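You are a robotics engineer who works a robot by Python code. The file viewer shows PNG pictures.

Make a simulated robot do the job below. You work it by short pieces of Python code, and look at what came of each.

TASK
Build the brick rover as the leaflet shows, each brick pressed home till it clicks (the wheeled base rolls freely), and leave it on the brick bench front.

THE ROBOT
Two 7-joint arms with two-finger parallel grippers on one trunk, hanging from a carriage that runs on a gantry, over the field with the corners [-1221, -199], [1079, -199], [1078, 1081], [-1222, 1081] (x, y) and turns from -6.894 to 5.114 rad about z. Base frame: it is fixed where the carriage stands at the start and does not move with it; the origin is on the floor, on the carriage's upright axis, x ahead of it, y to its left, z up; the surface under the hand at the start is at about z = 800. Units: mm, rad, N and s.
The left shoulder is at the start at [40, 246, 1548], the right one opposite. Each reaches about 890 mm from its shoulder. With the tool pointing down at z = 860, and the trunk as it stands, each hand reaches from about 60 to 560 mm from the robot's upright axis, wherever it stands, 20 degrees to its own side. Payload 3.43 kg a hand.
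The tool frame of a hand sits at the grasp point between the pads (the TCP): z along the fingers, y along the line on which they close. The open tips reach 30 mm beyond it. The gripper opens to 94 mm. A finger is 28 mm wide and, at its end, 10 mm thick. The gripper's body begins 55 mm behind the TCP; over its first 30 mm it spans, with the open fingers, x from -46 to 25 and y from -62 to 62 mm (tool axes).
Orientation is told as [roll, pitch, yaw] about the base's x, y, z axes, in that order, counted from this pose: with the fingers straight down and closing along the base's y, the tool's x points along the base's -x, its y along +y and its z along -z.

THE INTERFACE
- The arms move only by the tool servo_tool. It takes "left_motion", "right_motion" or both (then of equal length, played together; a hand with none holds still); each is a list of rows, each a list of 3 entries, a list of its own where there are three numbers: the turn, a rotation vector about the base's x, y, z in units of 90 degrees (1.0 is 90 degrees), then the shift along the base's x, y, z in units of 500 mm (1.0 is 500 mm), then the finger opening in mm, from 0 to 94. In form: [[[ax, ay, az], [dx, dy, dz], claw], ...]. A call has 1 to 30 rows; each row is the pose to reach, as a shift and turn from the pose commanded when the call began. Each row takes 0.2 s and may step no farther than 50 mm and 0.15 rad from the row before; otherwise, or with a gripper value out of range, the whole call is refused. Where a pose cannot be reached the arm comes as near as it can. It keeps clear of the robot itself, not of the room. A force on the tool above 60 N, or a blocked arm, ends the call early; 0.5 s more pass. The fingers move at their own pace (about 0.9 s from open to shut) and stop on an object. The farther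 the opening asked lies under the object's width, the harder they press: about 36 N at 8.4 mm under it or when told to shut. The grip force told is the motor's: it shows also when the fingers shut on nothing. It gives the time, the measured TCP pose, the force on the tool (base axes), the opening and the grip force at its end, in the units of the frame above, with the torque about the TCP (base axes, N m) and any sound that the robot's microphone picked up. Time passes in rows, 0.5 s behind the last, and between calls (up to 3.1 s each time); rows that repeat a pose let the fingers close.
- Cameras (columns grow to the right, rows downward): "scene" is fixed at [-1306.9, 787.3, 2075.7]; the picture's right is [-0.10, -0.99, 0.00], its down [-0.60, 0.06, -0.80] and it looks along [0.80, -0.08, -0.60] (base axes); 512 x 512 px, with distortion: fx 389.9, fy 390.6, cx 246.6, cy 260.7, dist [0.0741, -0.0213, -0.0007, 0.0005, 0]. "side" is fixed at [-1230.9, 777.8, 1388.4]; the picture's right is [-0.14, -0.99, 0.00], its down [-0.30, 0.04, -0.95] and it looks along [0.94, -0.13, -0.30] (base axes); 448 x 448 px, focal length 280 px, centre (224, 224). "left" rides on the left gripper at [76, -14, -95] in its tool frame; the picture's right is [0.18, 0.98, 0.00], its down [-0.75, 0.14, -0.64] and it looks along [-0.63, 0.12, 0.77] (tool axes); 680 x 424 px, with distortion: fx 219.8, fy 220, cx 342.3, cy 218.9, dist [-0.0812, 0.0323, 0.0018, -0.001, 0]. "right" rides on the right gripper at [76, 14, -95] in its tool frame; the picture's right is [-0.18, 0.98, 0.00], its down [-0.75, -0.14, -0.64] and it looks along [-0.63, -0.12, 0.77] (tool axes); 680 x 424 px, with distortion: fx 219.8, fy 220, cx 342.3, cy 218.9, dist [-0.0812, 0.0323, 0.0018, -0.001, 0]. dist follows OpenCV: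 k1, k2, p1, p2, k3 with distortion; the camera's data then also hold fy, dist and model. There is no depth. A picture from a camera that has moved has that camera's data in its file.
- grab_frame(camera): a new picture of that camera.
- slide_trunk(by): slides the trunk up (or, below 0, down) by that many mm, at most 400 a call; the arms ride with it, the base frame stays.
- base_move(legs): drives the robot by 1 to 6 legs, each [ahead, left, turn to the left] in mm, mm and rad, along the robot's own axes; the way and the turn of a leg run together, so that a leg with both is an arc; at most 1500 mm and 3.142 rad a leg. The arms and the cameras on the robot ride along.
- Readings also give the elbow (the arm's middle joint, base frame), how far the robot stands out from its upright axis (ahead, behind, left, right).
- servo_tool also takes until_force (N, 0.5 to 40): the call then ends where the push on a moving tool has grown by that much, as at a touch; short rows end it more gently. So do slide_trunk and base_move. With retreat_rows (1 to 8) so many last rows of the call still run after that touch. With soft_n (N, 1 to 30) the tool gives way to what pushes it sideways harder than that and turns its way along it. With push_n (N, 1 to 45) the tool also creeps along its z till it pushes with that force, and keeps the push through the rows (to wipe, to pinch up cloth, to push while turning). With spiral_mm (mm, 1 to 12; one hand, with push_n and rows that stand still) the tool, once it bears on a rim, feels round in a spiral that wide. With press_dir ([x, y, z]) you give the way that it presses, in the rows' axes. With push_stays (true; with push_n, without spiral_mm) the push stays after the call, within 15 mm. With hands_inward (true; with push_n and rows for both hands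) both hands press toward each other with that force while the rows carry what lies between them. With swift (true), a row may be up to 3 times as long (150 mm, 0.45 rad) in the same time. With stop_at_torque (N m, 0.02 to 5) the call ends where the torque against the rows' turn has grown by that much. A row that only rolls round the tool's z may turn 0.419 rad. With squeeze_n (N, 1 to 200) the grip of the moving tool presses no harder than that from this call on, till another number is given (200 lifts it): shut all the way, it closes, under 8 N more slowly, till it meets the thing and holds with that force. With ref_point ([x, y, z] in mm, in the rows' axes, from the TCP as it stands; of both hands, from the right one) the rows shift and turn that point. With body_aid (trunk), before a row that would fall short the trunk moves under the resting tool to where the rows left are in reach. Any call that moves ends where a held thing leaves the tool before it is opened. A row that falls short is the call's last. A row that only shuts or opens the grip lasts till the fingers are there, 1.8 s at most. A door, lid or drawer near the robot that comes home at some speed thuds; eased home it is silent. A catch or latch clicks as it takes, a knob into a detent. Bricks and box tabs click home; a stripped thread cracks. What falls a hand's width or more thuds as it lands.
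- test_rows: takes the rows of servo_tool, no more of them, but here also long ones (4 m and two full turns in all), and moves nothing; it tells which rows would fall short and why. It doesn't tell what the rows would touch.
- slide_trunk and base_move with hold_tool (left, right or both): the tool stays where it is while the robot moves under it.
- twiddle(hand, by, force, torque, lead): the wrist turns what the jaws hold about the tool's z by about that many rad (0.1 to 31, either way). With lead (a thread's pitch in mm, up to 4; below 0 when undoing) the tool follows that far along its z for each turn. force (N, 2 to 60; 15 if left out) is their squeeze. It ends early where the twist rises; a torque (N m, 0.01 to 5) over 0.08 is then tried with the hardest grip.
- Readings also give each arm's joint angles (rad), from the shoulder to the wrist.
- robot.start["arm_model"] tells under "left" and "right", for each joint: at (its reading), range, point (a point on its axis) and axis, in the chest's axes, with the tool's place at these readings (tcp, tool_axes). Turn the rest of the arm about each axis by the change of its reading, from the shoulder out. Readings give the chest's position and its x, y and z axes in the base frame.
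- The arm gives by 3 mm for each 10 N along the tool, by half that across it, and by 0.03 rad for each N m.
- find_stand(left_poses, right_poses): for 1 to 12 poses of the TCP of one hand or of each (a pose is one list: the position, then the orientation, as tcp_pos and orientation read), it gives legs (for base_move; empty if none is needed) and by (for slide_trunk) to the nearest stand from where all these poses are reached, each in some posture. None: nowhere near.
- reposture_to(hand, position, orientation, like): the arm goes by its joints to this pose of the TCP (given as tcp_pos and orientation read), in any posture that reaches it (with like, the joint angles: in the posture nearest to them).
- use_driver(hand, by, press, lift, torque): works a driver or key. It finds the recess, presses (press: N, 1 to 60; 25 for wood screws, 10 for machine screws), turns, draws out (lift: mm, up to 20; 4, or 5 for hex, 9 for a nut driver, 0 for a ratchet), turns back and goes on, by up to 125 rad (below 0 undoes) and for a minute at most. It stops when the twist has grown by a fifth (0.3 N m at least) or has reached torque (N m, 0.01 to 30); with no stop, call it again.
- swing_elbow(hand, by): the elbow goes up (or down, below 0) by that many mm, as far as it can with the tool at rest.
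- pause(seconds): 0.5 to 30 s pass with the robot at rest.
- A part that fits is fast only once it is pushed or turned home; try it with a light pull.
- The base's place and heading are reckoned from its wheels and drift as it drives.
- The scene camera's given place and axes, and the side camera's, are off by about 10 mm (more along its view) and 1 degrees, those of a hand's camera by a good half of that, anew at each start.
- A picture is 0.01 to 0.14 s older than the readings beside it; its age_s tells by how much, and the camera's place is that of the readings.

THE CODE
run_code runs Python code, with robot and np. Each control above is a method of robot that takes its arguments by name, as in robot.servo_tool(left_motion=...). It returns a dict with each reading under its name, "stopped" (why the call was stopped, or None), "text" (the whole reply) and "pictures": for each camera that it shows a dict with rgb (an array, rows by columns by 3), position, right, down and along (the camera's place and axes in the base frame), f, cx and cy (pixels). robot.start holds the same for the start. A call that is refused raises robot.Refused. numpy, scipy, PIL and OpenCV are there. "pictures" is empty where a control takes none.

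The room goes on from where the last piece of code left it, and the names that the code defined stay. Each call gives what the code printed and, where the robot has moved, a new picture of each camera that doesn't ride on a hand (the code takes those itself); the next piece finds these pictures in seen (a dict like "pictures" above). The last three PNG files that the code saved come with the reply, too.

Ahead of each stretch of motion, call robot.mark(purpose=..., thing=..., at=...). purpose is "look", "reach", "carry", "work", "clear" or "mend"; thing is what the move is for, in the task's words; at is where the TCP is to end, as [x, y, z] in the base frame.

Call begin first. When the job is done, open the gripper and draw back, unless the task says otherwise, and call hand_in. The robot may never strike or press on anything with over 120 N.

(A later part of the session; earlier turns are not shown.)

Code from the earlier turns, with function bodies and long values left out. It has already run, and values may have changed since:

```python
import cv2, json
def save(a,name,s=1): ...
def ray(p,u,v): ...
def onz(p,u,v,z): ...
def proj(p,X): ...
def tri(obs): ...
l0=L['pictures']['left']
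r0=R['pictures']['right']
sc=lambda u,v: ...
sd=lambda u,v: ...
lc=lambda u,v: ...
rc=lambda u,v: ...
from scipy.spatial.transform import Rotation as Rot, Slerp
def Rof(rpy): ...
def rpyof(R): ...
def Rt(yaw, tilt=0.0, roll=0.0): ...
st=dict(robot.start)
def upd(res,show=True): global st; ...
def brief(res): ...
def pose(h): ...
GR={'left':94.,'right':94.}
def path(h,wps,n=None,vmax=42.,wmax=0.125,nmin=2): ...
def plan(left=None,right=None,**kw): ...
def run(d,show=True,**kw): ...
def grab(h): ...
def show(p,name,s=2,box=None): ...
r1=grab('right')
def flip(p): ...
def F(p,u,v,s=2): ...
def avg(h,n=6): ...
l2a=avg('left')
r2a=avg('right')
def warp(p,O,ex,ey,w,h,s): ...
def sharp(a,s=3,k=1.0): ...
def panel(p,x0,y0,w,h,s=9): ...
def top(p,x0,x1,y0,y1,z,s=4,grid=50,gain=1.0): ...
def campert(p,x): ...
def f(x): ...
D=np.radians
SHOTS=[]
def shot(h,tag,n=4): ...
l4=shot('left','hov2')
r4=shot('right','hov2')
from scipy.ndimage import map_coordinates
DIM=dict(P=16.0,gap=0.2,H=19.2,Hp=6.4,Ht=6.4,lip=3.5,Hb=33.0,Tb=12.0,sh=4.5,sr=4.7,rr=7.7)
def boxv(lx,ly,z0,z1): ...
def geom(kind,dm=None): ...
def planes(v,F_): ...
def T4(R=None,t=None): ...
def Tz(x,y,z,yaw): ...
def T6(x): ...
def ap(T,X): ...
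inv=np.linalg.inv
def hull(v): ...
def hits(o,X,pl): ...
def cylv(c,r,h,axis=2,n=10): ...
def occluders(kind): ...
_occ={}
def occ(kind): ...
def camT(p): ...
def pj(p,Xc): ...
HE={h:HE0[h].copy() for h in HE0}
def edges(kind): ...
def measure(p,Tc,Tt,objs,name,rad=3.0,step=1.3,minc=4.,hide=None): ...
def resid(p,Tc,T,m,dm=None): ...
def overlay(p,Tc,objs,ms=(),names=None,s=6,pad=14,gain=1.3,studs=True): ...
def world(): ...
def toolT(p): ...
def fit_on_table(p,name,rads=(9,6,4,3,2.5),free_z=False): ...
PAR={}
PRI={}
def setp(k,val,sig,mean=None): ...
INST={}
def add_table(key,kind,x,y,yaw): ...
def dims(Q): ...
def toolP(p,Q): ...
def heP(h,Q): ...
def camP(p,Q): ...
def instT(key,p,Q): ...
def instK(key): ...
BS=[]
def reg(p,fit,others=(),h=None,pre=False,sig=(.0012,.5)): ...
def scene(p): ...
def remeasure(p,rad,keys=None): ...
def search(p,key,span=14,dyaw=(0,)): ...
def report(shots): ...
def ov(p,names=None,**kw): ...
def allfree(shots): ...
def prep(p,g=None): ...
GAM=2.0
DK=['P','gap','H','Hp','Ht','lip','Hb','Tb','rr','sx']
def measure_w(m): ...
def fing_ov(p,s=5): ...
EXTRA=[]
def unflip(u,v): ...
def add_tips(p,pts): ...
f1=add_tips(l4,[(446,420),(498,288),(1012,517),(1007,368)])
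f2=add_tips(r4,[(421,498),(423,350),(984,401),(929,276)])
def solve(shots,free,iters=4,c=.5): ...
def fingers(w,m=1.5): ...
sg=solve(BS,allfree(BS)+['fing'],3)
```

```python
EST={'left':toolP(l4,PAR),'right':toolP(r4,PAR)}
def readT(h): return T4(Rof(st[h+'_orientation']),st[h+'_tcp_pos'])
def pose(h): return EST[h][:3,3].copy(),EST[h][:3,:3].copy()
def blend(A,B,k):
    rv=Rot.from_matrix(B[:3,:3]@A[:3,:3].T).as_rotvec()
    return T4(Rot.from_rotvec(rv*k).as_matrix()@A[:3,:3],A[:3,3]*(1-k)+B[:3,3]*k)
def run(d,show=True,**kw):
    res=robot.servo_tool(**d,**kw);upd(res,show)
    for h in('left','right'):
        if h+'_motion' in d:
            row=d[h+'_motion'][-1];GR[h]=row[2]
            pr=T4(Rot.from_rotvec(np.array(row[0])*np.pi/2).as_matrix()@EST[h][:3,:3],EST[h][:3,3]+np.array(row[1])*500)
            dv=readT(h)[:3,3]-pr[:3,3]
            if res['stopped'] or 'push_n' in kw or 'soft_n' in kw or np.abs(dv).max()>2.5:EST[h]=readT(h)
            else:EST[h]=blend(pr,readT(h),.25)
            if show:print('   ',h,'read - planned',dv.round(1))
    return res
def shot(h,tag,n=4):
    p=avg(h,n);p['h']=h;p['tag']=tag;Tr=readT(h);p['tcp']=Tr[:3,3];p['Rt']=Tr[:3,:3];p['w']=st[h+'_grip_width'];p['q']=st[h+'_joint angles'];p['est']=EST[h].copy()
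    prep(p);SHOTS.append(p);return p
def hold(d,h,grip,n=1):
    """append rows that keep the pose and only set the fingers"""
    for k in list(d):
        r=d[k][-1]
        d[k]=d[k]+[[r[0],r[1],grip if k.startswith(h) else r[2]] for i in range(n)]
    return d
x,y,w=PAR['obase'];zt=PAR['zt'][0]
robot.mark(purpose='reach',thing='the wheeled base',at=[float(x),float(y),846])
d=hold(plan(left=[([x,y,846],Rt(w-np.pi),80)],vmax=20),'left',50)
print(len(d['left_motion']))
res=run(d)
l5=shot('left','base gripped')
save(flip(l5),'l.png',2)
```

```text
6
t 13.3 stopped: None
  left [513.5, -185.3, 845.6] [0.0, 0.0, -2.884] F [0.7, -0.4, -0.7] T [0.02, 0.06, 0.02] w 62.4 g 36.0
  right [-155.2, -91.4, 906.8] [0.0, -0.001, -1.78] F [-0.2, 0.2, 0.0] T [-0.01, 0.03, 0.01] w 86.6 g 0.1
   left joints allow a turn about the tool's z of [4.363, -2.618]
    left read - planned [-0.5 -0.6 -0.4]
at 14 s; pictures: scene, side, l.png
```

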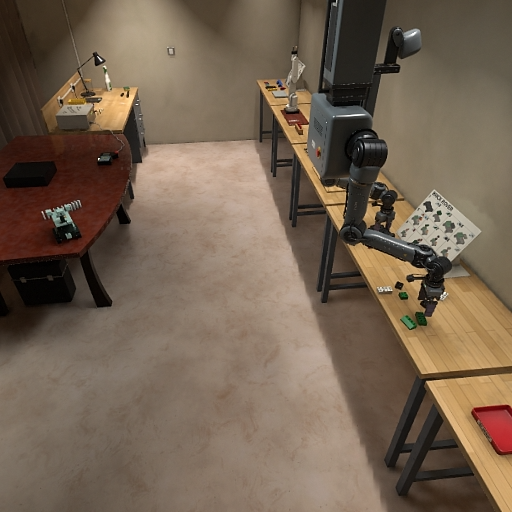

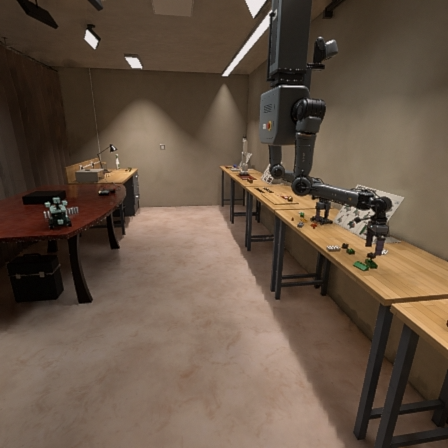

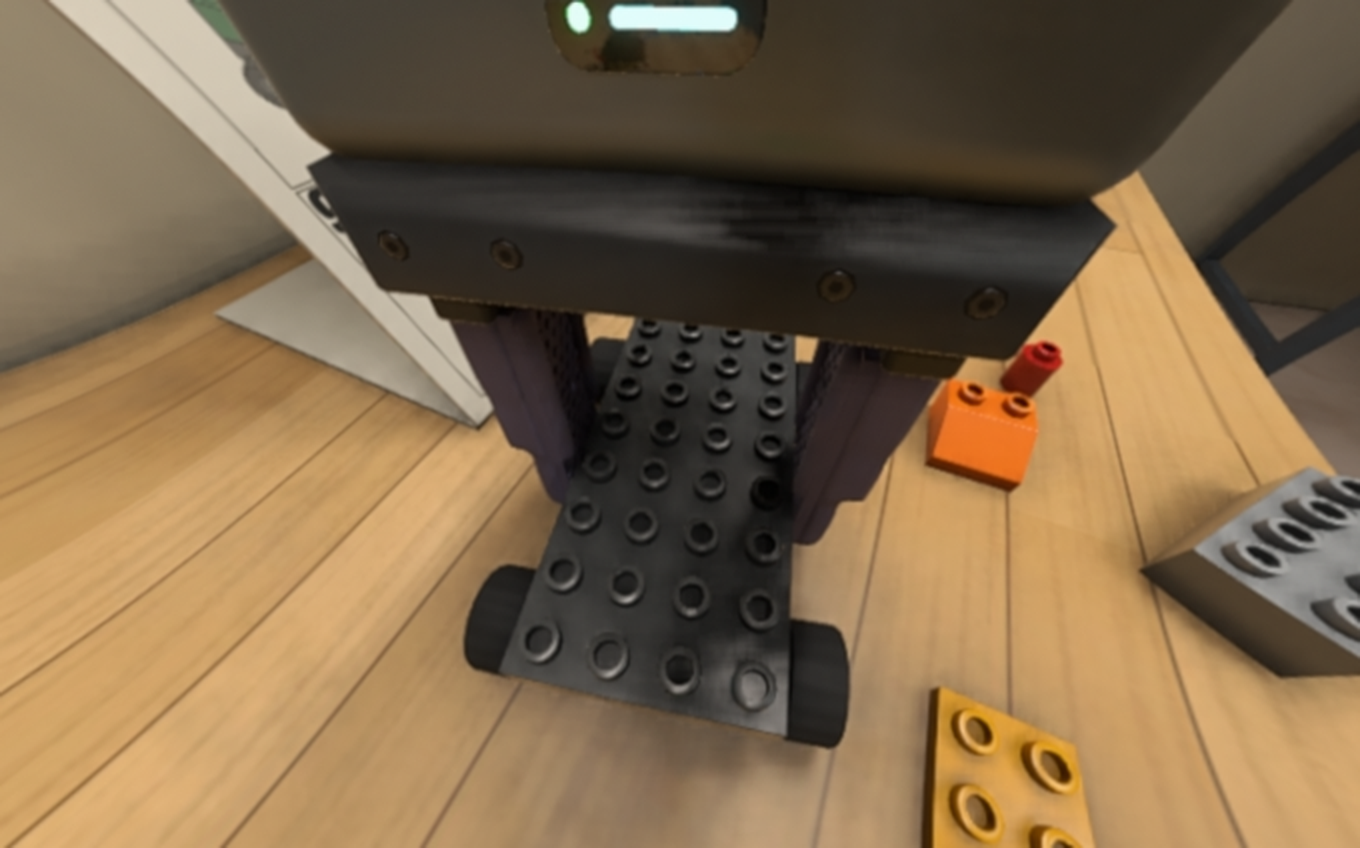

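```python
p0,_=pose('left');RL=Rt(D(-180))
robot.mark(purpose='carry',thing='the wheeled base',at=[280,-130,846])
d=plan(left=[(p0+[-4,1,24],None,None),(p0+[-30,4,38],None,None),([305,-134,p0[2]+38],RL,None),([282,-130,p0[2]+22],RL,None),([280,-130,p0[2]+6],RL,None)],vmax=34)
r_=d['left_motion'][-1]
for dz in(-4,-6):d['left_motion'].append([r_[0],(np.array(r_[1])+[0,0,dz/500]).tolist(),r_[2]])
print(len(d['left_motion']),robot.test_rows(**d)['text'])
res=run(d)
l6=shot('left','base set')
save(flip(l6),'l.png',2)
```

```text
12 every row is in reach
t 16.1 stopped: None
  left [279.5, -129.6, 846.7] [0.003, 0.004, 3.136] F [-0.6, 1.4, 0.6] T [0.07, 0.06, 0.01] w 62.4 g 35.9
  right [-155.2, -91.3, 906.8] [0.0, -0.001, -1.78] F [-0.4, 0.3, 0.7] T [0.04, 0.04, -0.03] w 86.6 g 0.1
   left joints allow a turn about the tool's z of [4.538, -1.571]
    left read - planned [-0.5  0.4  0.8]
at 16 s; pictures: scene, side, l.png
```

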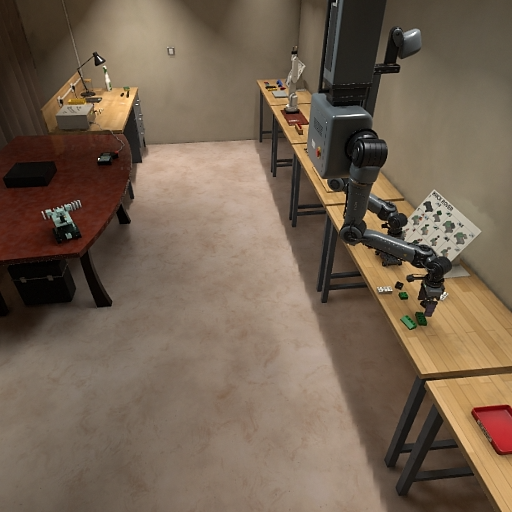

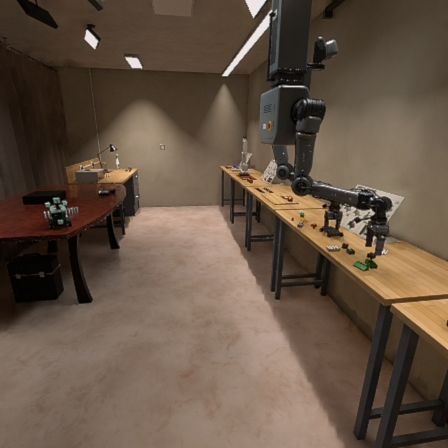

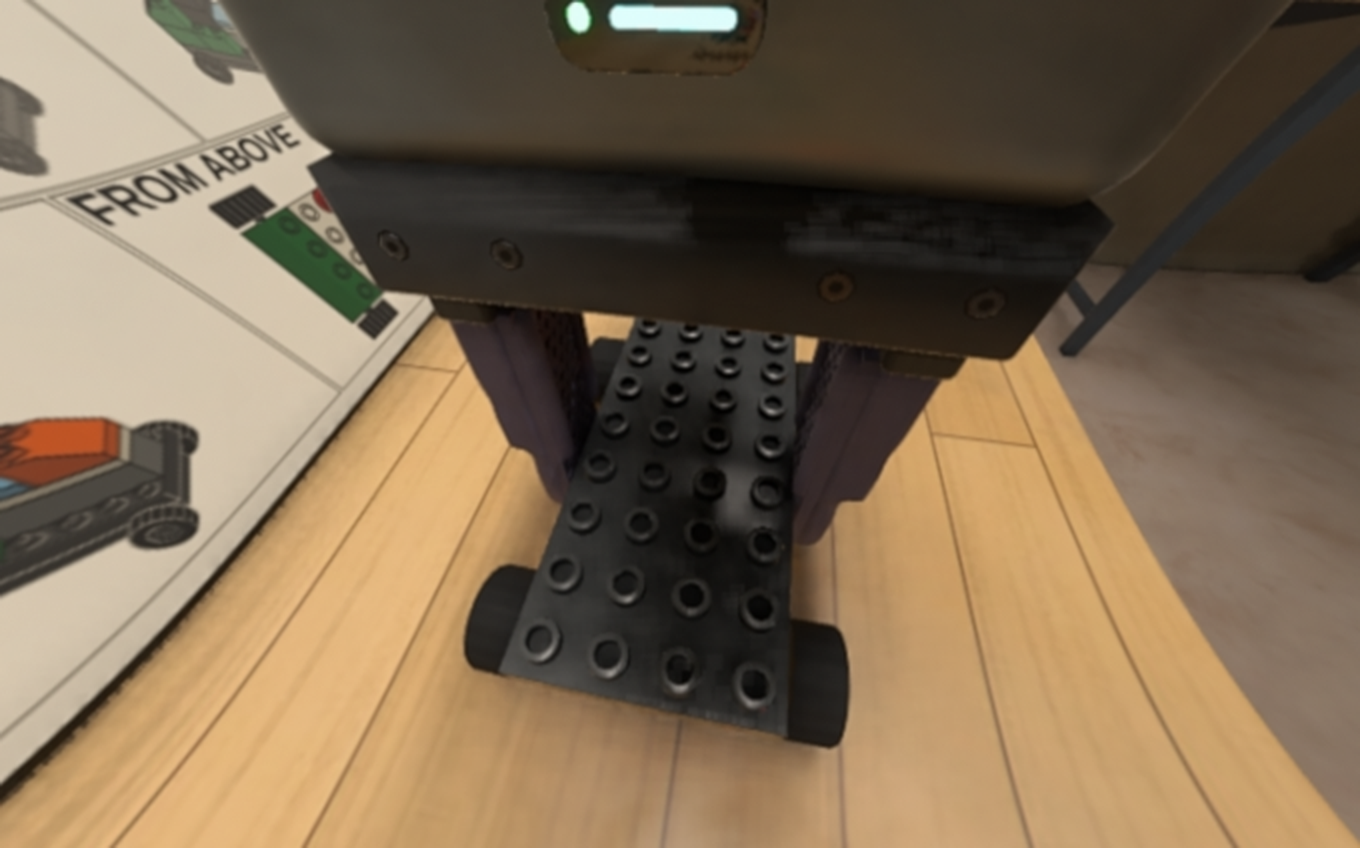

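```python
def pad(d,n,front=False):
    for k in d:
        if front: d[k]=[[[0,0,0],[0,0,0],GR[k[:-7]]] for i in range(n-len(d[k]))]+d[k]
        else: d[k]=d[k]+[d[k][-1]]*(n-len(d[k]))
    return d
def still(g): return [[0.,0.,0.],[0.,0.,0.],float(g)]
def withgrip(r,g): return [r[0],r[1],float(g)]
robot.mark(purpose='clear',thing='the wheeled base',at=[280,-130,846])
res=run({'left_motion':[still(76)]})
l7=shot('left','base released')
p0,_=pose('left');xa,ya,wa=PAR['ogreenA'];xb,yb,wb=PAR['ogreenB']
robot.mark(purpose='reach',thing='the green 2x4 bricks',at=[float(xb),float(yb),832.5])
dl=path('left',[(p0+[0,0,32],None,76),(p0+[40,0,55],None,76),([xa-40,ya,895],Rt(wa-np.pi),76),([xa,ya,875],None,76)])
dr=path('right',[([xb,yb,865],Rt(wb-np.pi),78),([xb,yb,832.5],None,78)],n=len(dl)-4)
dr=dr+[withgrip(dr[-1],50)]*4
d={'left_motion':dl,'right_motion':dr}
print(len(dl),robot.test_rows(**d)['text'])
res=run(d)
l8=shot('left','hover greenA');r5=shot('right','greenB gripped')
save(flip(l8),'l.png',2);save(flip(r5),'r.png',2)
```

```text
t 16.9 stopped: None
  left [279.5, -129.5, 846.6] [0.001, 0.001, 3.137] F [0.3, 0.6, -0.3] T [0.0, 0.0, 0.01] w 76.5 g 0.1
  right [-155.1, -91.4, 906.8] [0.0, -0.001, -1.78] F [-0.1, 0.5, 0.0] T [0.01, -0.01, -0.01] w 86.6 g 0.0
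   left_mean force [0.0, 0.24, -0.18]
   right_mean force [0.16, -0.13, 0.17]
   left joints allow a turn about the tool's z of [4.538, -1.571]
    left read - planned [-0.4  0.4  0.5]
14 every row is in reach
t 20.1 stopped: None
  left [681.8, -116.3, 874.9] [-0.005, -0.003, -1.984] F [0.7, -0.6, -0.5] T [-0.02, -0.02, -0.02] w 76.5 g 0.1
  right [-154.2, -94.5, 831.6] [0.004, 0.001, -1.77] F [0.2, 0.4, -0.8] T [-0.01, 0.02, 0.0] w 63.0 g 35.9
   left joints allow a turn about the tool's z of [4.189, -2.967]
   right joints allow a turn about the tool's z of [5.76, -4.712]
    left read - planned [-1.6  1.  -0.1]
    right read - planned [ 0.5  0.2 -0.9]
at 20 s; pictures: scene, side, l.png, r.png
```

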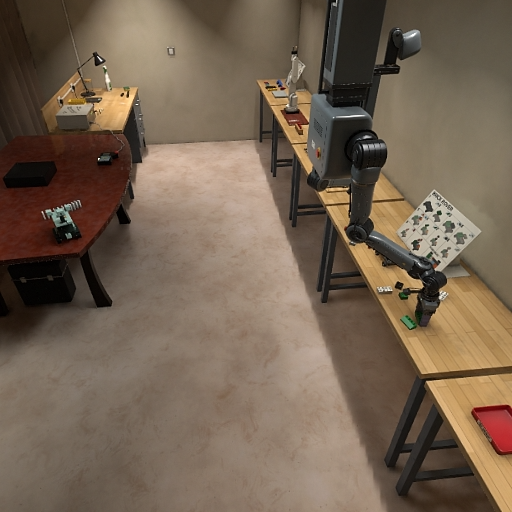

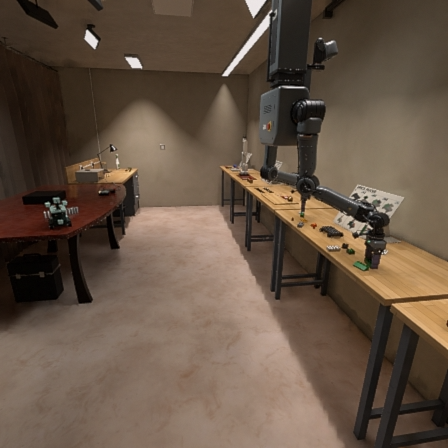

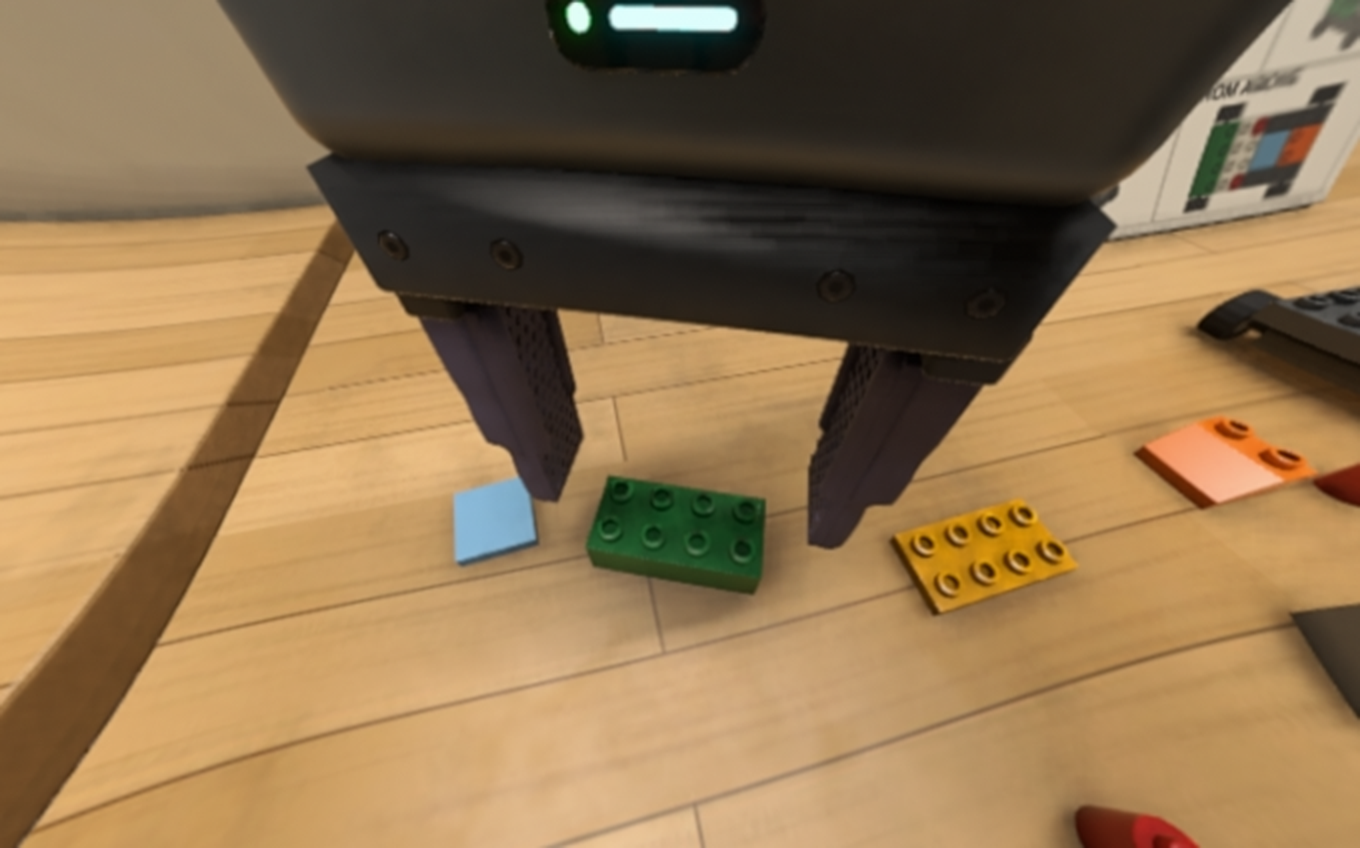

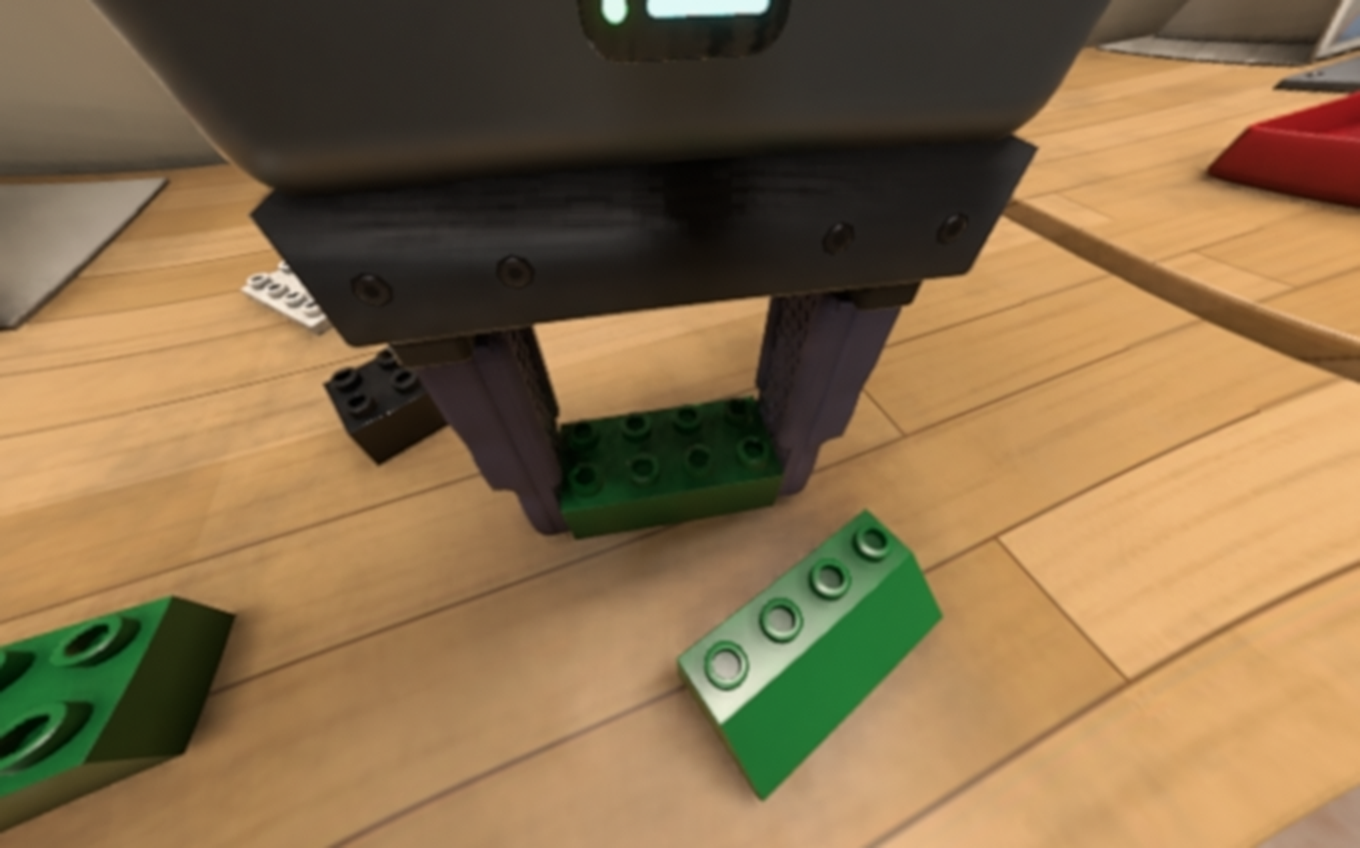

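```python
def measure(p,Tc,Tt,objs,name,rad=3.0,step=1.3,minc=3.,hide=None):
    kind,T=objs[name];v,F_,_=geom(kind);pl=planes(v,F_);o=ap(inv(T),Tc[:3,3])
    front=pl[:,:3]@o+pl[:,3]>0
    A=[];B=[];S_=[];sil=[]
    Tco=inv(Tc)@T;rnd=kind[0]=='round'
    for (a,b),fs in edges(kind).items():
        nf=front[fs].sum()
        if nf==0:continue
        if rnd and nf==2 and min(fs)>1:continue
        if (ap(Tco,v[[a,b]])[:,2]<20).any():continue
        if kind[0]=='base' and 0 in fs:continue
        uv=pj(p,ap(Tco,v[[a,b]]));Lp=min(np.linalg.norm(uv[0]-uv[1]),400)
        if rnd and min(fs)<=1: ss=[.25,.75] if Lp>2.4 else [.5]
        else:
            if Lp<6:continue
            ss=np.linspace(2.5/Lp,1-2.5/Lp,max(1,int((Lp-5)/step)))
        for s_ in ss:A.append(a);B.append(b);S_.append(s_);sil.append(nf==1)
    if not A:return None
    A=np.array(A);B=np.array(B);S_=np.array(S_);sil=np.array(sil)
    X=v[A]*(1-S_[:,None])+v[B]*S_[:,None];dX=(v[B]-v[A]);dX/=np.linalg.norm(dX,axis=1)[:,None]
    Xc=ap(Tco,X);uv=pj(p,Xc);tg=pj(p,ap(Tco,X+.1*dX))-uv;tg/=np.linalg.norm(tg,axis=1)[:,None];nr=np.c_[-tg[:,1],tg[:,0]]
    ok=(uv[:,0]>6)&(uv[:,0]<673)&(uv[:,1]>6)&(uv[:,1]<417)&(np.hypot(Xc[:,0],Xc[:,1])/Xc[:,2]<1.75)
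    Xw=ap(T,X);ow=Tc[:3,3];Xe=Xw+(ow-Xw)/np.linalg.norm(ow-Xw,axis=1)[:,None]*0.7
    for n2,(k2,T2) in objs.items():
        if np.linalg.norm(T2[:3,3]-T[:3,3])>190:continue
        Ti=inv(T2);o2=ap(Ti,ow);X2=ap(Ti,Xe)
        for i,pl2 in enumerate(occ(k2)):
            if n2==name and i==0:continue
            ok&=~hits(o2,X2,pl2)
    if Tt is not None:
        Ti=inv(Tt)
        for pl2 in fingers(p['w']+2*PAR['fing'][0]-1,1.0):ok&=~hits(ap(Ti,ow),ap(Ti,Xe),pl2)
    eid=A*100+B
    dd=np.linalg.norm(uv[:,None]-uv[None],axis=2);par=np.abs(tg@tg.T)>.85
    if not rnd: ok&=~((dd<2.6)&par&(eid[:,None]!=eid[None])).any(1)
    if hide is not None: ok&=~hide(X,sil)
    if ok.sum()==0:return None
    A,B,S_,uv,tg,nr,sil=[z[ok] for z in(A,B,S_,uv,tg,nr,sil)]
    ts=np.arange(-rad-1,rad+1.01,.25);prof=0
    for off in(-1,0,1):
        q=uv[:,None]+ts[None,:,None]*nr[:,None]+off*(.5 if rnd else 1)*tg[:,None]
        prof=prof+np.stack([map_coordinates(p['flt'][c],[q[...,1],q[...,0]],order=3,mode='nearest',prefilter=False) for c in range(3)],-1)/3
    g=np.linalg.norm(prof[:,4:]-prof[:,:-4],axis=2);tt=ts[2:-2]
    ps=255*(np.maximum(prof,1e-3)/255)**(1/GAM);gs=np.linalg.norm(ps[:,4:]-ps[:,:-4],axis=2)
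    pk=(g[:,1:-1]>=g[:,:-2])&(g[:,1:-1]>g[:,2:])
    sc_=np.where(pk,gs[:,1:-1]*np.exp(-.5*(tt[1:-1]/(rad*.7))**2),0);i=sc_.argmax(1)+1;r_=np.arange(len(i))
    gm,g0,gp=g[r_,i-1],g[r_,i],g[r_,i+1]
    t=tt[i]+.25*.5*(gm-gp)/np.minimum(gm-2*g0+gp,-1e-6);g0=gs[r_,i]
    good=(sc_.max(1)>0)&(g0>minc)
    if good.sum()==0:return None
    return dict(name=name,kind=kind,A=A[good],B=B[good],S=S_[good],uv=(uv+t[:,None]*nr)[good],n=nr[good],w=np.minimum(g0[good]/18,1),sil=sil[good])
def clone(src,key,pose_=None):
    add_table(key,INST[src]['kind'],*(PAR['o'+src] if pose_ is None else pose_))
def squared(p,key):
    """a gripped thing is centred between the pads and square to them"""
    def fn():
        T=inv(toolP(p,PAR))@instT(key,p,PAR);a=np.arctan2(T[1,0],T[0,0])
        return np.array([T[1,3]/.25,((a+np.pi/4)%(np.pi/2)-np.pi/4)/.004*(INST[key]['kind'][0]!='round')])
    EXTRA.append((['s%d'%p['id']]+instK(key),fn));return fn
clone('base','base_g');clone('base','rover0',[280,-130,0]);clone('greenB','greenB_g')
reg(l5,['base_g','orange','yellow','grey','red1']);reg(l7,['rover0']);reg(l8,['greenA','tile','yellow','orange']);reg(r5,['greenB_g','gslope','green22','black2'])
q1=squared(l5,'base_g');q2=squared(r5,'greenB_g')
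new=[l5,l7,l8,r5]
search(l8,'tile',span=6,dyaw=(-4,-2,0,2));search(l8,'greenA',span=5)
for rad in(5,3):
    for p in new:remeasure(p,rad)
    solve(new,['s%d'%p['id'] for p in new]+['obase_g','orover0','ogreenB_g','ogreenA','otile'],3)
for rad in(2.5,2.5):
    for p in BS:remeasure(p,rad)
    sg=solve(BS,allfree(BS)+['fing'],2)
def summary():
    for k in('heleft','heright','zt','dim','fing'):print(k,PAR[k].round(4),sg[k].round(3) if k in sg else '')
report(new);summary();print(q1(),q2())
for k in INST:print(k,PAR['o'+k][:2].round(1),np.degrees(PAR['o'+k][2]).round(2))
print((inv(toolP(r5,PAR))@instT('greenB_g',r5,PAR)).round(3))
save(ov(r5,['greenB_g','gslope']),'a.png');save(ov(l7),'b.png');save(ov(l8,['greenA','tile']),'c.png')
```

```text
9 left [-0.04 -0.09  0.24] {'base_g': (290, 0.2), 'orange': (106, 0.07), 'yellow': (256, 0.11), 'grey': (284, 0.12), 'red1': (3, 0.77)}
10 left [ 0.   -0.    0.33] {'rover0': (365, 0.15)}
11 left [-0.02  0.02  0.15] {'greenA': (225, 0.09), 'tile': (95, 0.06), 'yellow': (120, 0.07), 'orange': (138, 0.13)}
12 right [ 0.3  -0.24  0.12] {'greenB_g': (227, 0.37), 'gslope': (396, 0.12), 'green22': (334, 0.07), 'black2': (62, 0.09)}
heleft [-0.0051  0.0042  0.0045  2.7584  2.8747  4.0548] [0.001 0.001 0.001 0.222 0.391 0.785]
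heright [-6.2000e-03  1.0000e-02 -1.0000e-04 -3.1107e+00  3.6770e-01  2.0889e+00] [0.001 0.001 0.001 0.244 0.391 0.848]
zt [798.0239] [0.787]
dim [16.      0.5688 19.0596  6.365   6.3774  7.0197 31.621   9.9952  7.7151
 -0.2627] [1.00e-03 3.90e-02 3.80e-02 7.20e-02 1.59e-01 7.40e-02 1.32e-01 4.00e+00
 9.20e-02 4.10e-02]
fing [ 0.9351 29.977  13.3854] [0.272 0.483 0.149]
[0.22302105 0.43313984] [ 0.16989231 -0.2716366 ]
base [ 514.  -184.6] 14.83
grey [456.1  -7.2] -37.75
orange [441.8 -92.9] 1.97
yellow [567.4 -82.4] 1.23
red1 [394.4 -72.7] -39.12
red2 [587.   -2.6] -24.5
greenA [ 683.7 -117.3] 66.78
tile [ 756.2 -143.1] 5.5
greenB [-154.7  -94.9] 78.47
gslope [-170.3  -32.4] 103.22
green22 [ -7.  -83.5] -3.12
black1 [ 64.5 -94.9] -40.74
black2 [ -69.5 -157.4] 21.17
wplate [ -20.1 -262.6] -50.89
wbrick [40. -8.] 0.0
base_g [ 513.8 -184.5] 14.77
rover0 [ 278.9 -129.4] -0.35
greenB_g [-154.4  -94.3] 78.64
[[ 1.0000e+00 -1.0000e-03 -0.0000e+00 -6.5300e-01]
 [-1.0000e-03 -1.0000e+00  4.0000e-03  4.2000e-02]
 [-0.0000e+00 -4.0000e-03 -1.0000e+00  3.3567e+01]
 [ 0.0000e+00  0.0000e+00  0.0000e+00  1.0000e+00]]
at 20 s; pictures: a.png, b.png, c.png
```

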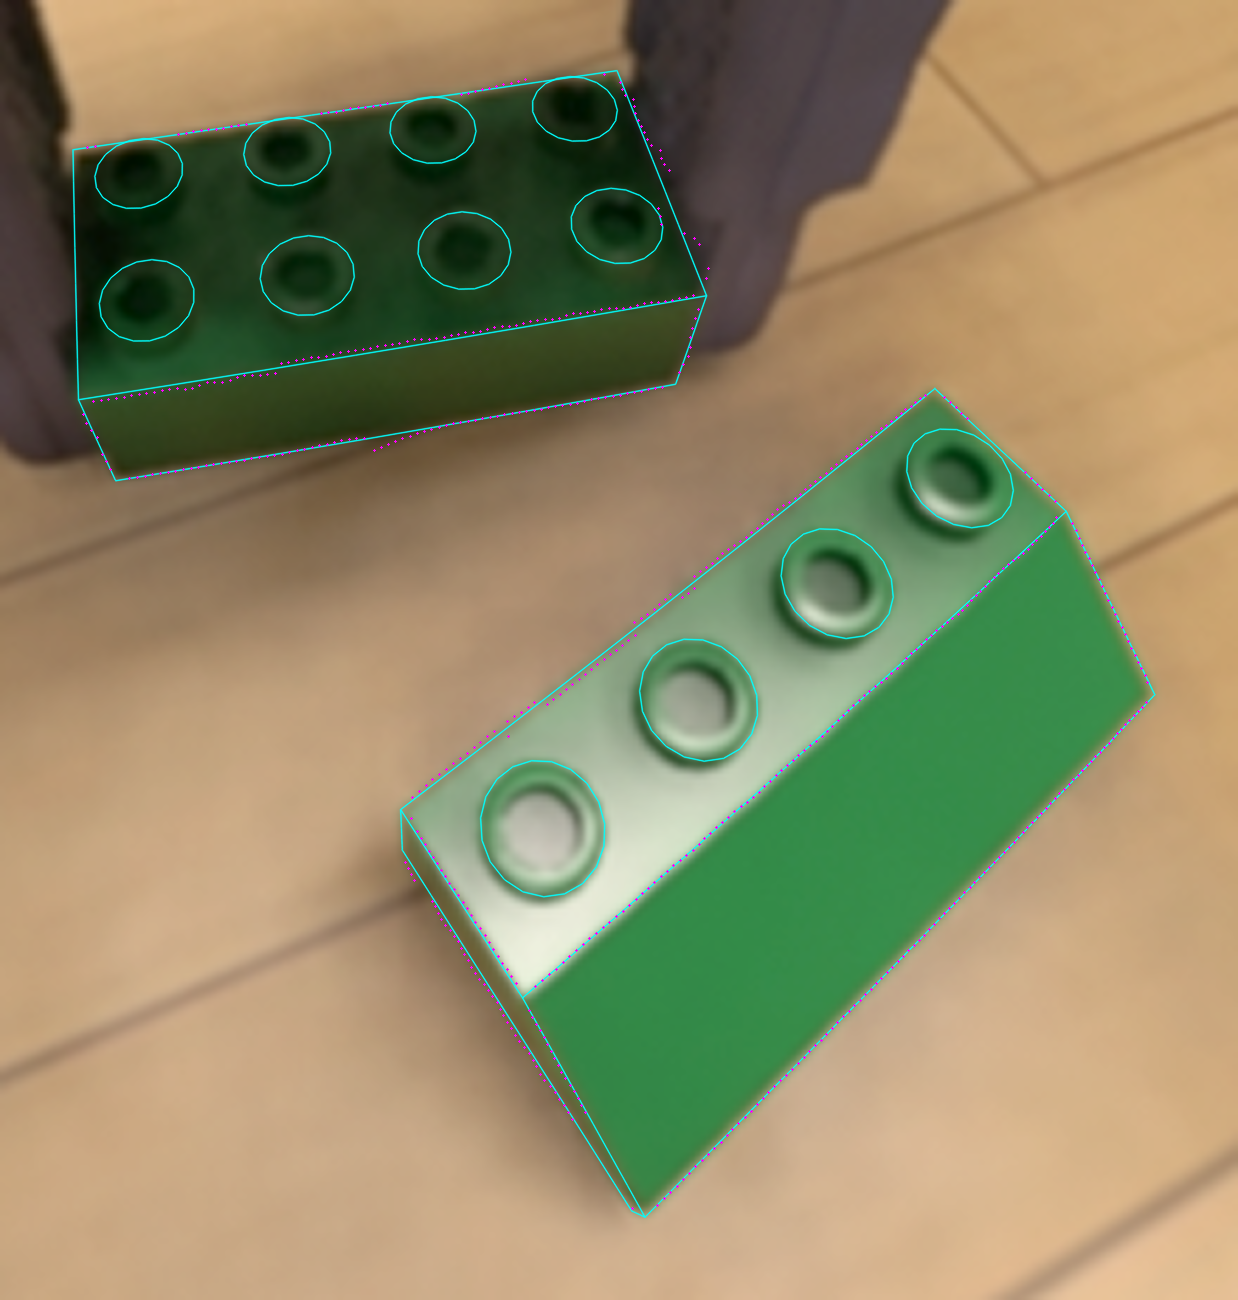

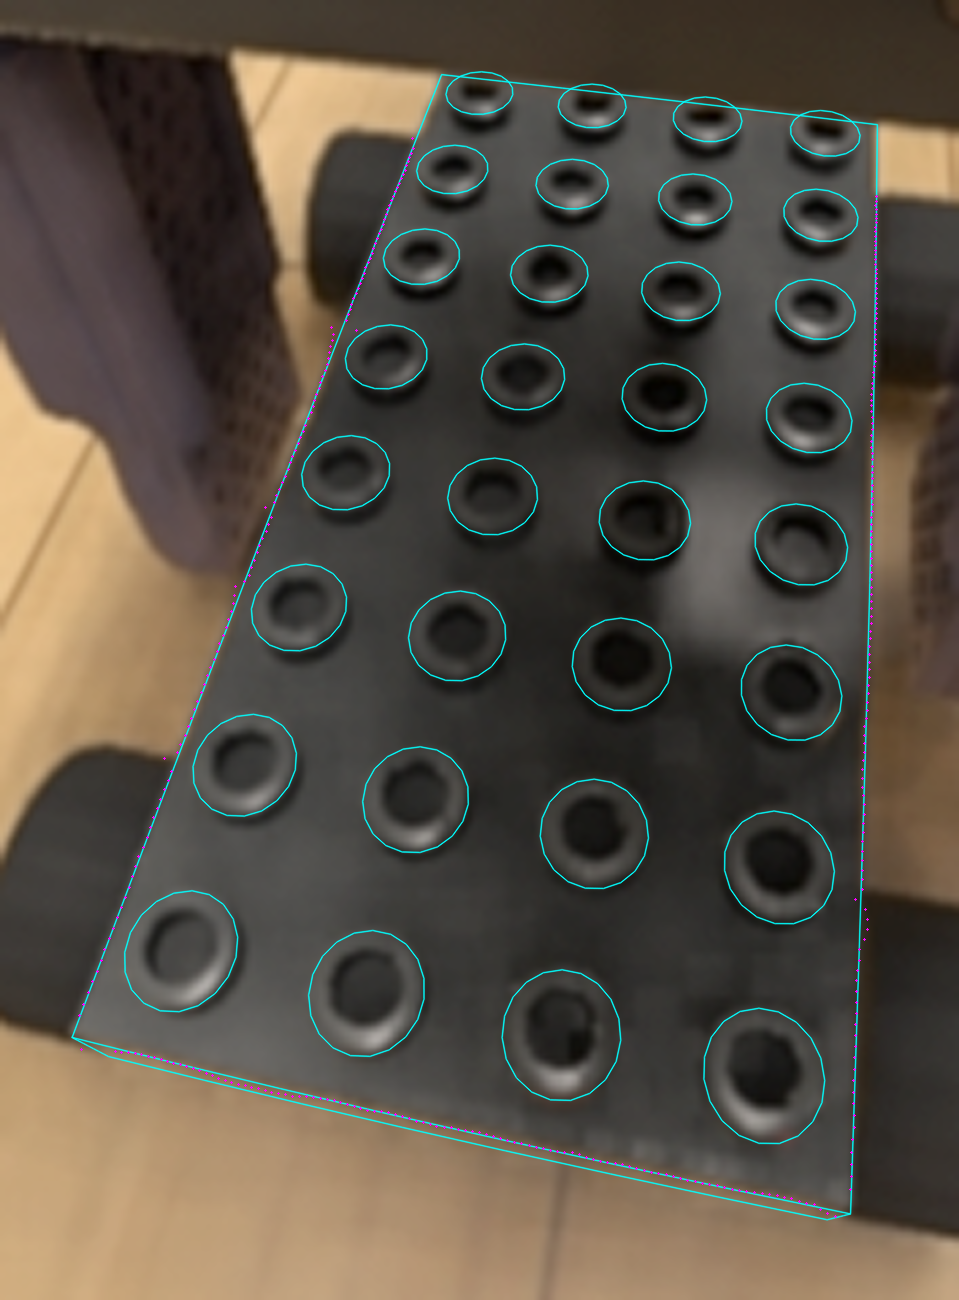

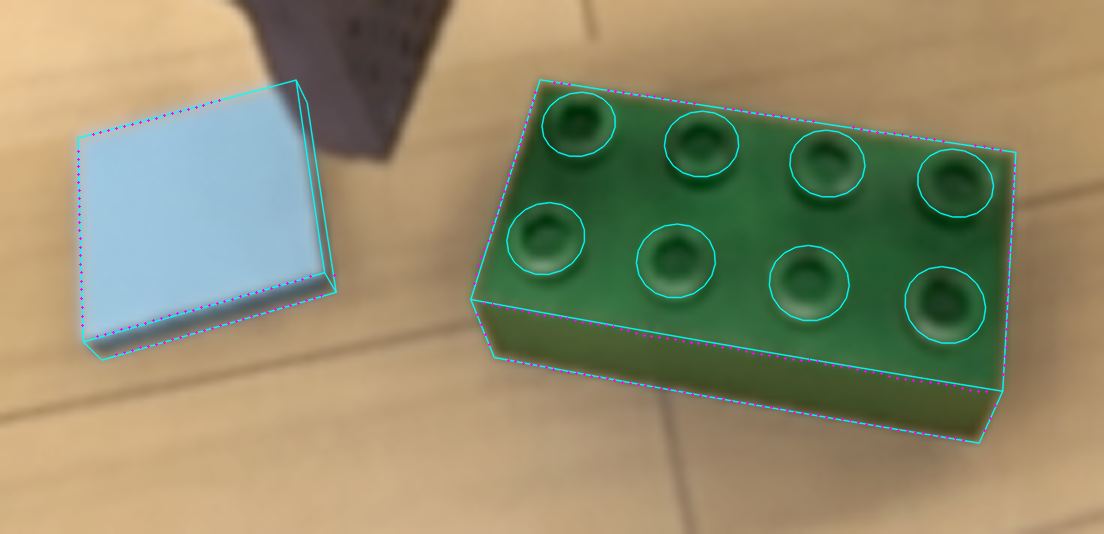

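```python
_measure=measure
def measure(*a,**k):
    m=_measure(*a,**k)
    if m is not None:m['w']=m['w']*np.where(m['sil'],1,.5)
    return m
def sync(p,k=.6):
    """take over the fitted tool pose of a fresh picture"""
    EST[p['h']]=blend(p['est'],toolP(p,PAR),k) if k<1 else toolP(p,PAR)
sync(l8,1);sync(r5,1)
HB=lambda dm:dm['Hb']
# places on the rover: row centre, column centre, height over the base, yaw
SLOT={'greenB':(-48,0,0,0),'greenA':(-16,0,0,0),'grey':(32,0,0,0),'wplate':(32,0,19.2,0),'orange':(48,0,25.6,0),'tile':(16,0,25.6,0),
      'gslope':(-48,0,19.2,180),'black1':(-16,0,19.2,0),'black2':(-16,0,38.4,0),'wbrick':(-16,0,57.6,0),'red1':(-8,24,76.8,0),'red2':(-8,-24,76.8,0)}
def slotT(n,dm=None):
    u,v,z,a=SLOT[n];return Tz(u,v,(dm or DIM)['Hb']+z,D(a))
def roverT(key): x=PAR['o'+key];return Tz(x[0],x[1],PAR['zt'][0],x[2])
G={}
G['right']=inv(toolP(r5,PAR))@instT('greenB_g',r5,PAR)   # brick in the tool frame
def target(h,n,rov,up=0,flipz=False):
    T=roverT(rov)@slotT(n)
    if flipz:T=T@Tz(0,0,0,np.pi)
    T=T@inv(G[h]);T[2,3]+=up;return T
Tg=target('right','greenB','rover0',9,True);print(Tg[:3,3],np.degrees(rpyof(Tg[:3,:3])))
p0,_=pose('right');pt,Rg=Tg[:3,3],Tg[:3,:3]
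dr=path('right',[(p0+[3,0,28],None,None),(p0+[35,-3,54],None,None),(pt+[-28,0,16],Rg,None),(pt+[-4,0,8],None,None),(pt,None,None)])
xa,ya,wa=PAR['ogreenA']
dl=path('left',[([xa,ya,860],Rt(wa-np.pi),73),([xa,ya,832.5],None,73)],n=7)
dl=dl+[dl[-1]]+[withgrip(dl[-1],50)]*(len(dr)-8)
d={'left_motion':dl,'right_motion':dr}
print(len(dr),robot.test_rows(**d)['text'])
robot.mark(purpose='carry',thing='the first green 2x4 brick',at=pt.round(1).tolist())
res=run(d)
l9=shot('left','greenA gripped');r6=shot('right','greenB over base')
save(flip(l9),'l.png',2);save(flip(r6),'r.png',2)
```

```text
[ 230.24988027 -129.28036896  872.21187002] [ 0.20173603 -0.00868782 -0.41453399]
19 every row is in reach
t 24.3 stopped: None
  left [684.8, -119.0, 833.6] [0.002, 0.0, -1.978] F [0.0, 0.9, 0.7] T [-0.02, -0.01, 0.01] w 63.1 g 36.7
  right [231.7, -129.7, 872.8] [-0.001, -0.001, -0.007] F [0.2, -0.6, -0.9] T [0.0, 0.03, 0.0] w 63.0 g 35.8
   left joints allow a turn about the tool's z of [4.363, -2.269]
   right joints allow a turn about the tool's z of [1.396, -4.538]
    left read - planned [ 1.1 -1.7  1.1]
    right read - planned [ 1.5 -0.4  0.6]
at 24 s; pictures: scene, side, l.png, r.png
```

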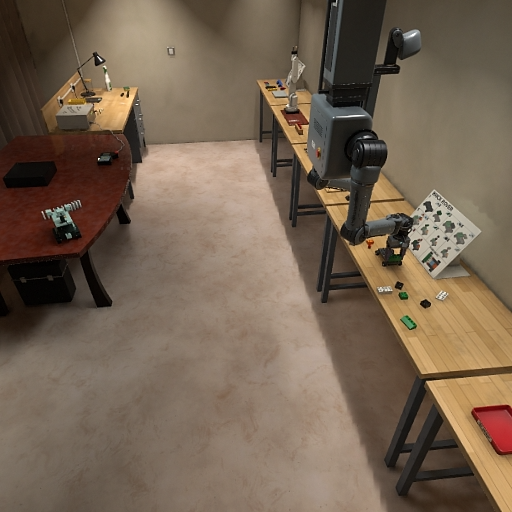

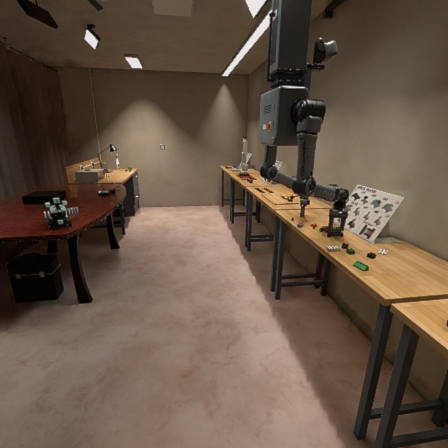

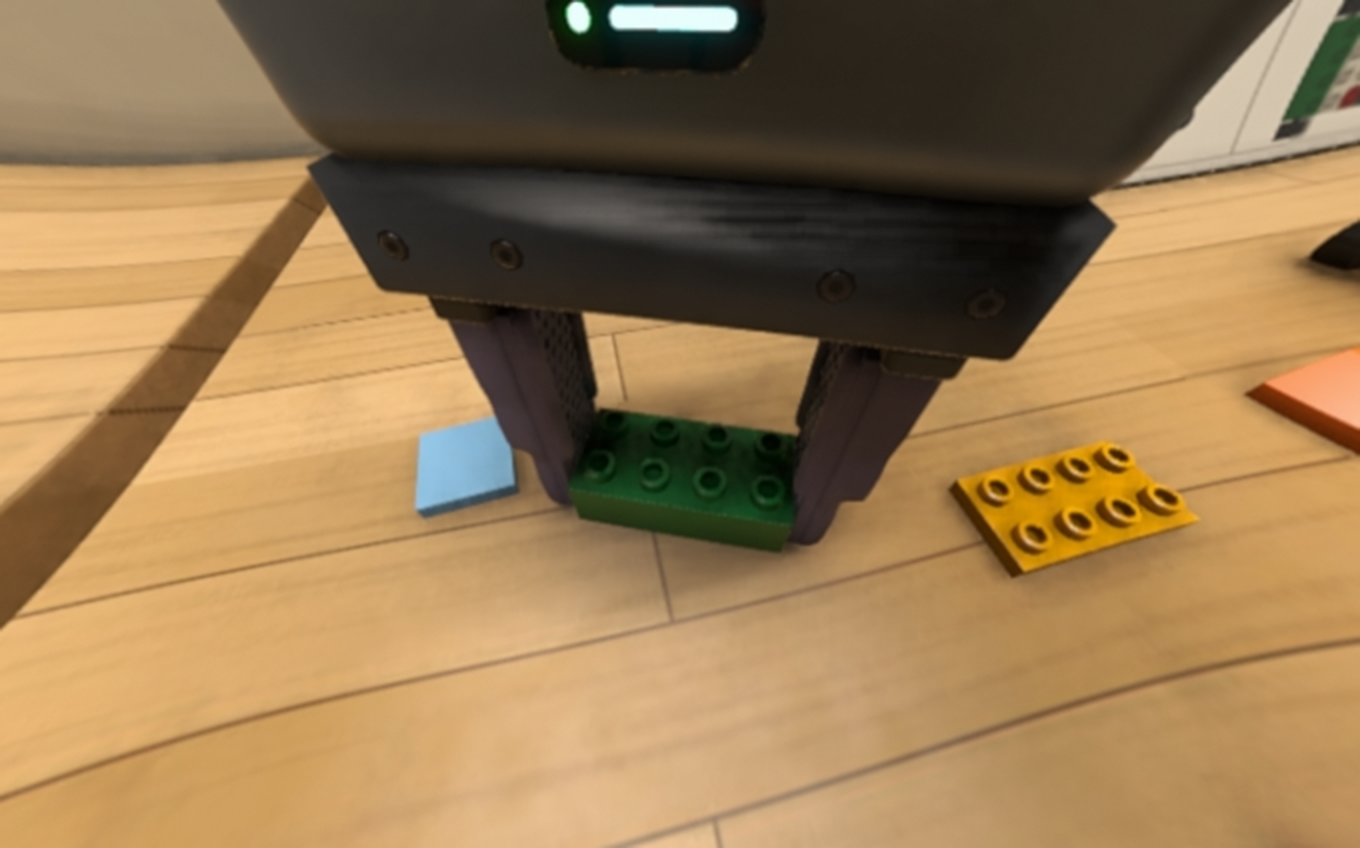

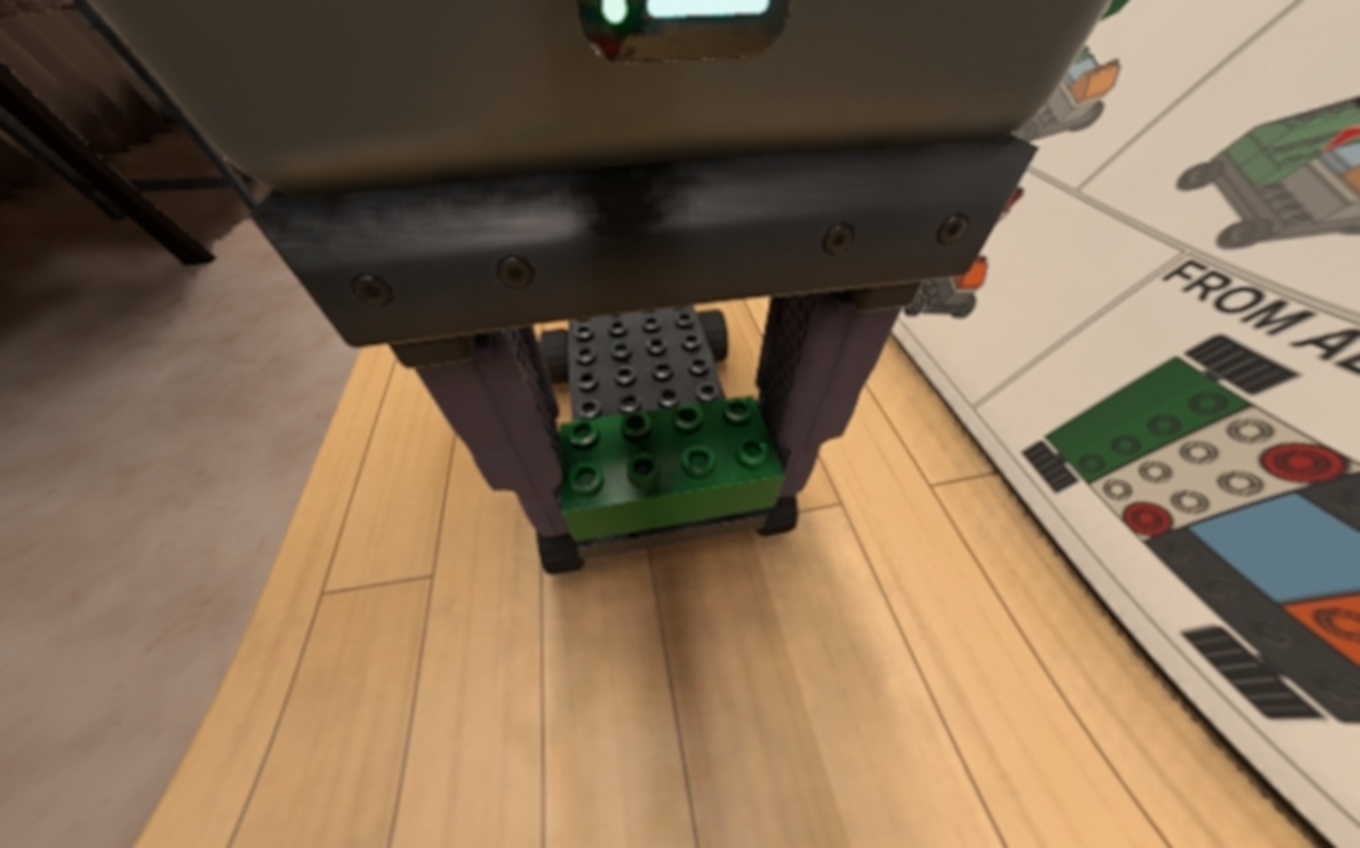

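```python
def add_held(key,kind,T0,sig=(.004,.004,.003,.25,.15,.2)):
    INST[key]=dict(kind=kind,par='tool',T0=T0.copy());setp('o'+key,np.zeros(6),sig)
def add_on(key,name,rov):
    INST[key]=dict(kind=INST[name]['kind'],par=rov,off=(lambda dm,n=name:slotT(n,dm)))
BUILT=[]
NR=[0]
def new_rover(sig=(10,3,.03)):
    old='rover%d'%NR[0];NR[0]+=1;key='rover%d'%NR[0]
    clone(old,key);setp('o'+key,PAR['o'+old],sig)
    for n in BUILT:add_on(key+n,n,key)
    return key,[key]+[key+n for n in BUILT]
def offset(p,held,n,rov):
    T=inv(roverT(rov)@slotT(n))@instT(held,p,PAR);e=Rot.from_matrix(T[:3,:3]).as_euler('xyz')
    q=np.pi/2 if INST[n]['kind'][1]==INST[n]['kind'][2] else np.pi
    e[2]=(e[2]+q/2)%q-q/2
    return T[:3,3],np.degrees(e)
def look_over(p,n,rads=(4,3,2.5,2.5),extra=(),sig=(10,3,.03)):
    h=p['h'];rov,keys=new_rover(sig);held='held%d'%len(BS);add_held(held,INST[n]['kind'],G[h])
    reg(p,[held]+keys+list(extra));p['rov']=rov;p['held']=held;p['name']=n
    for rad in rads:
        remeasure(p,rad);s_=solve([p],['s%d'%p['id'],'o'+rov,'o'+held],3)
    report([p]);t,e=offset(p,held,n,rov)
    print('rover',PAR['o'+rov][:2].round(2),np.degrees(PAR['o'+rov][2]).round(2),'sig',s_['o'+rov].round(3),'held d',PAR['o'+held].round(3))
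    print('offset from the seat',t.round(2),e.round(2));return t,e
t,e=look_over(r6,'greenB')
save(ov(r6,s=9),'a.png');save(ov(r6,s=9,studs=False,gain=1.8),'b.png')
```

```text
13 right [0.01 0.02 0.64] {'held13': (229, 0.22), 'rover1': (134, 0.15)}
rover [ 280.95 -130.1 ] -0.33 sig [0.534 0.504 0.003] held d [ 0.002 -0.     0.001  0.049 -0.106  0.107]
offset from the seat [-1.21 -0.66  8.05] [0.44 0.02 0.01]
at 24 s; pictures: a.png, b.png
```

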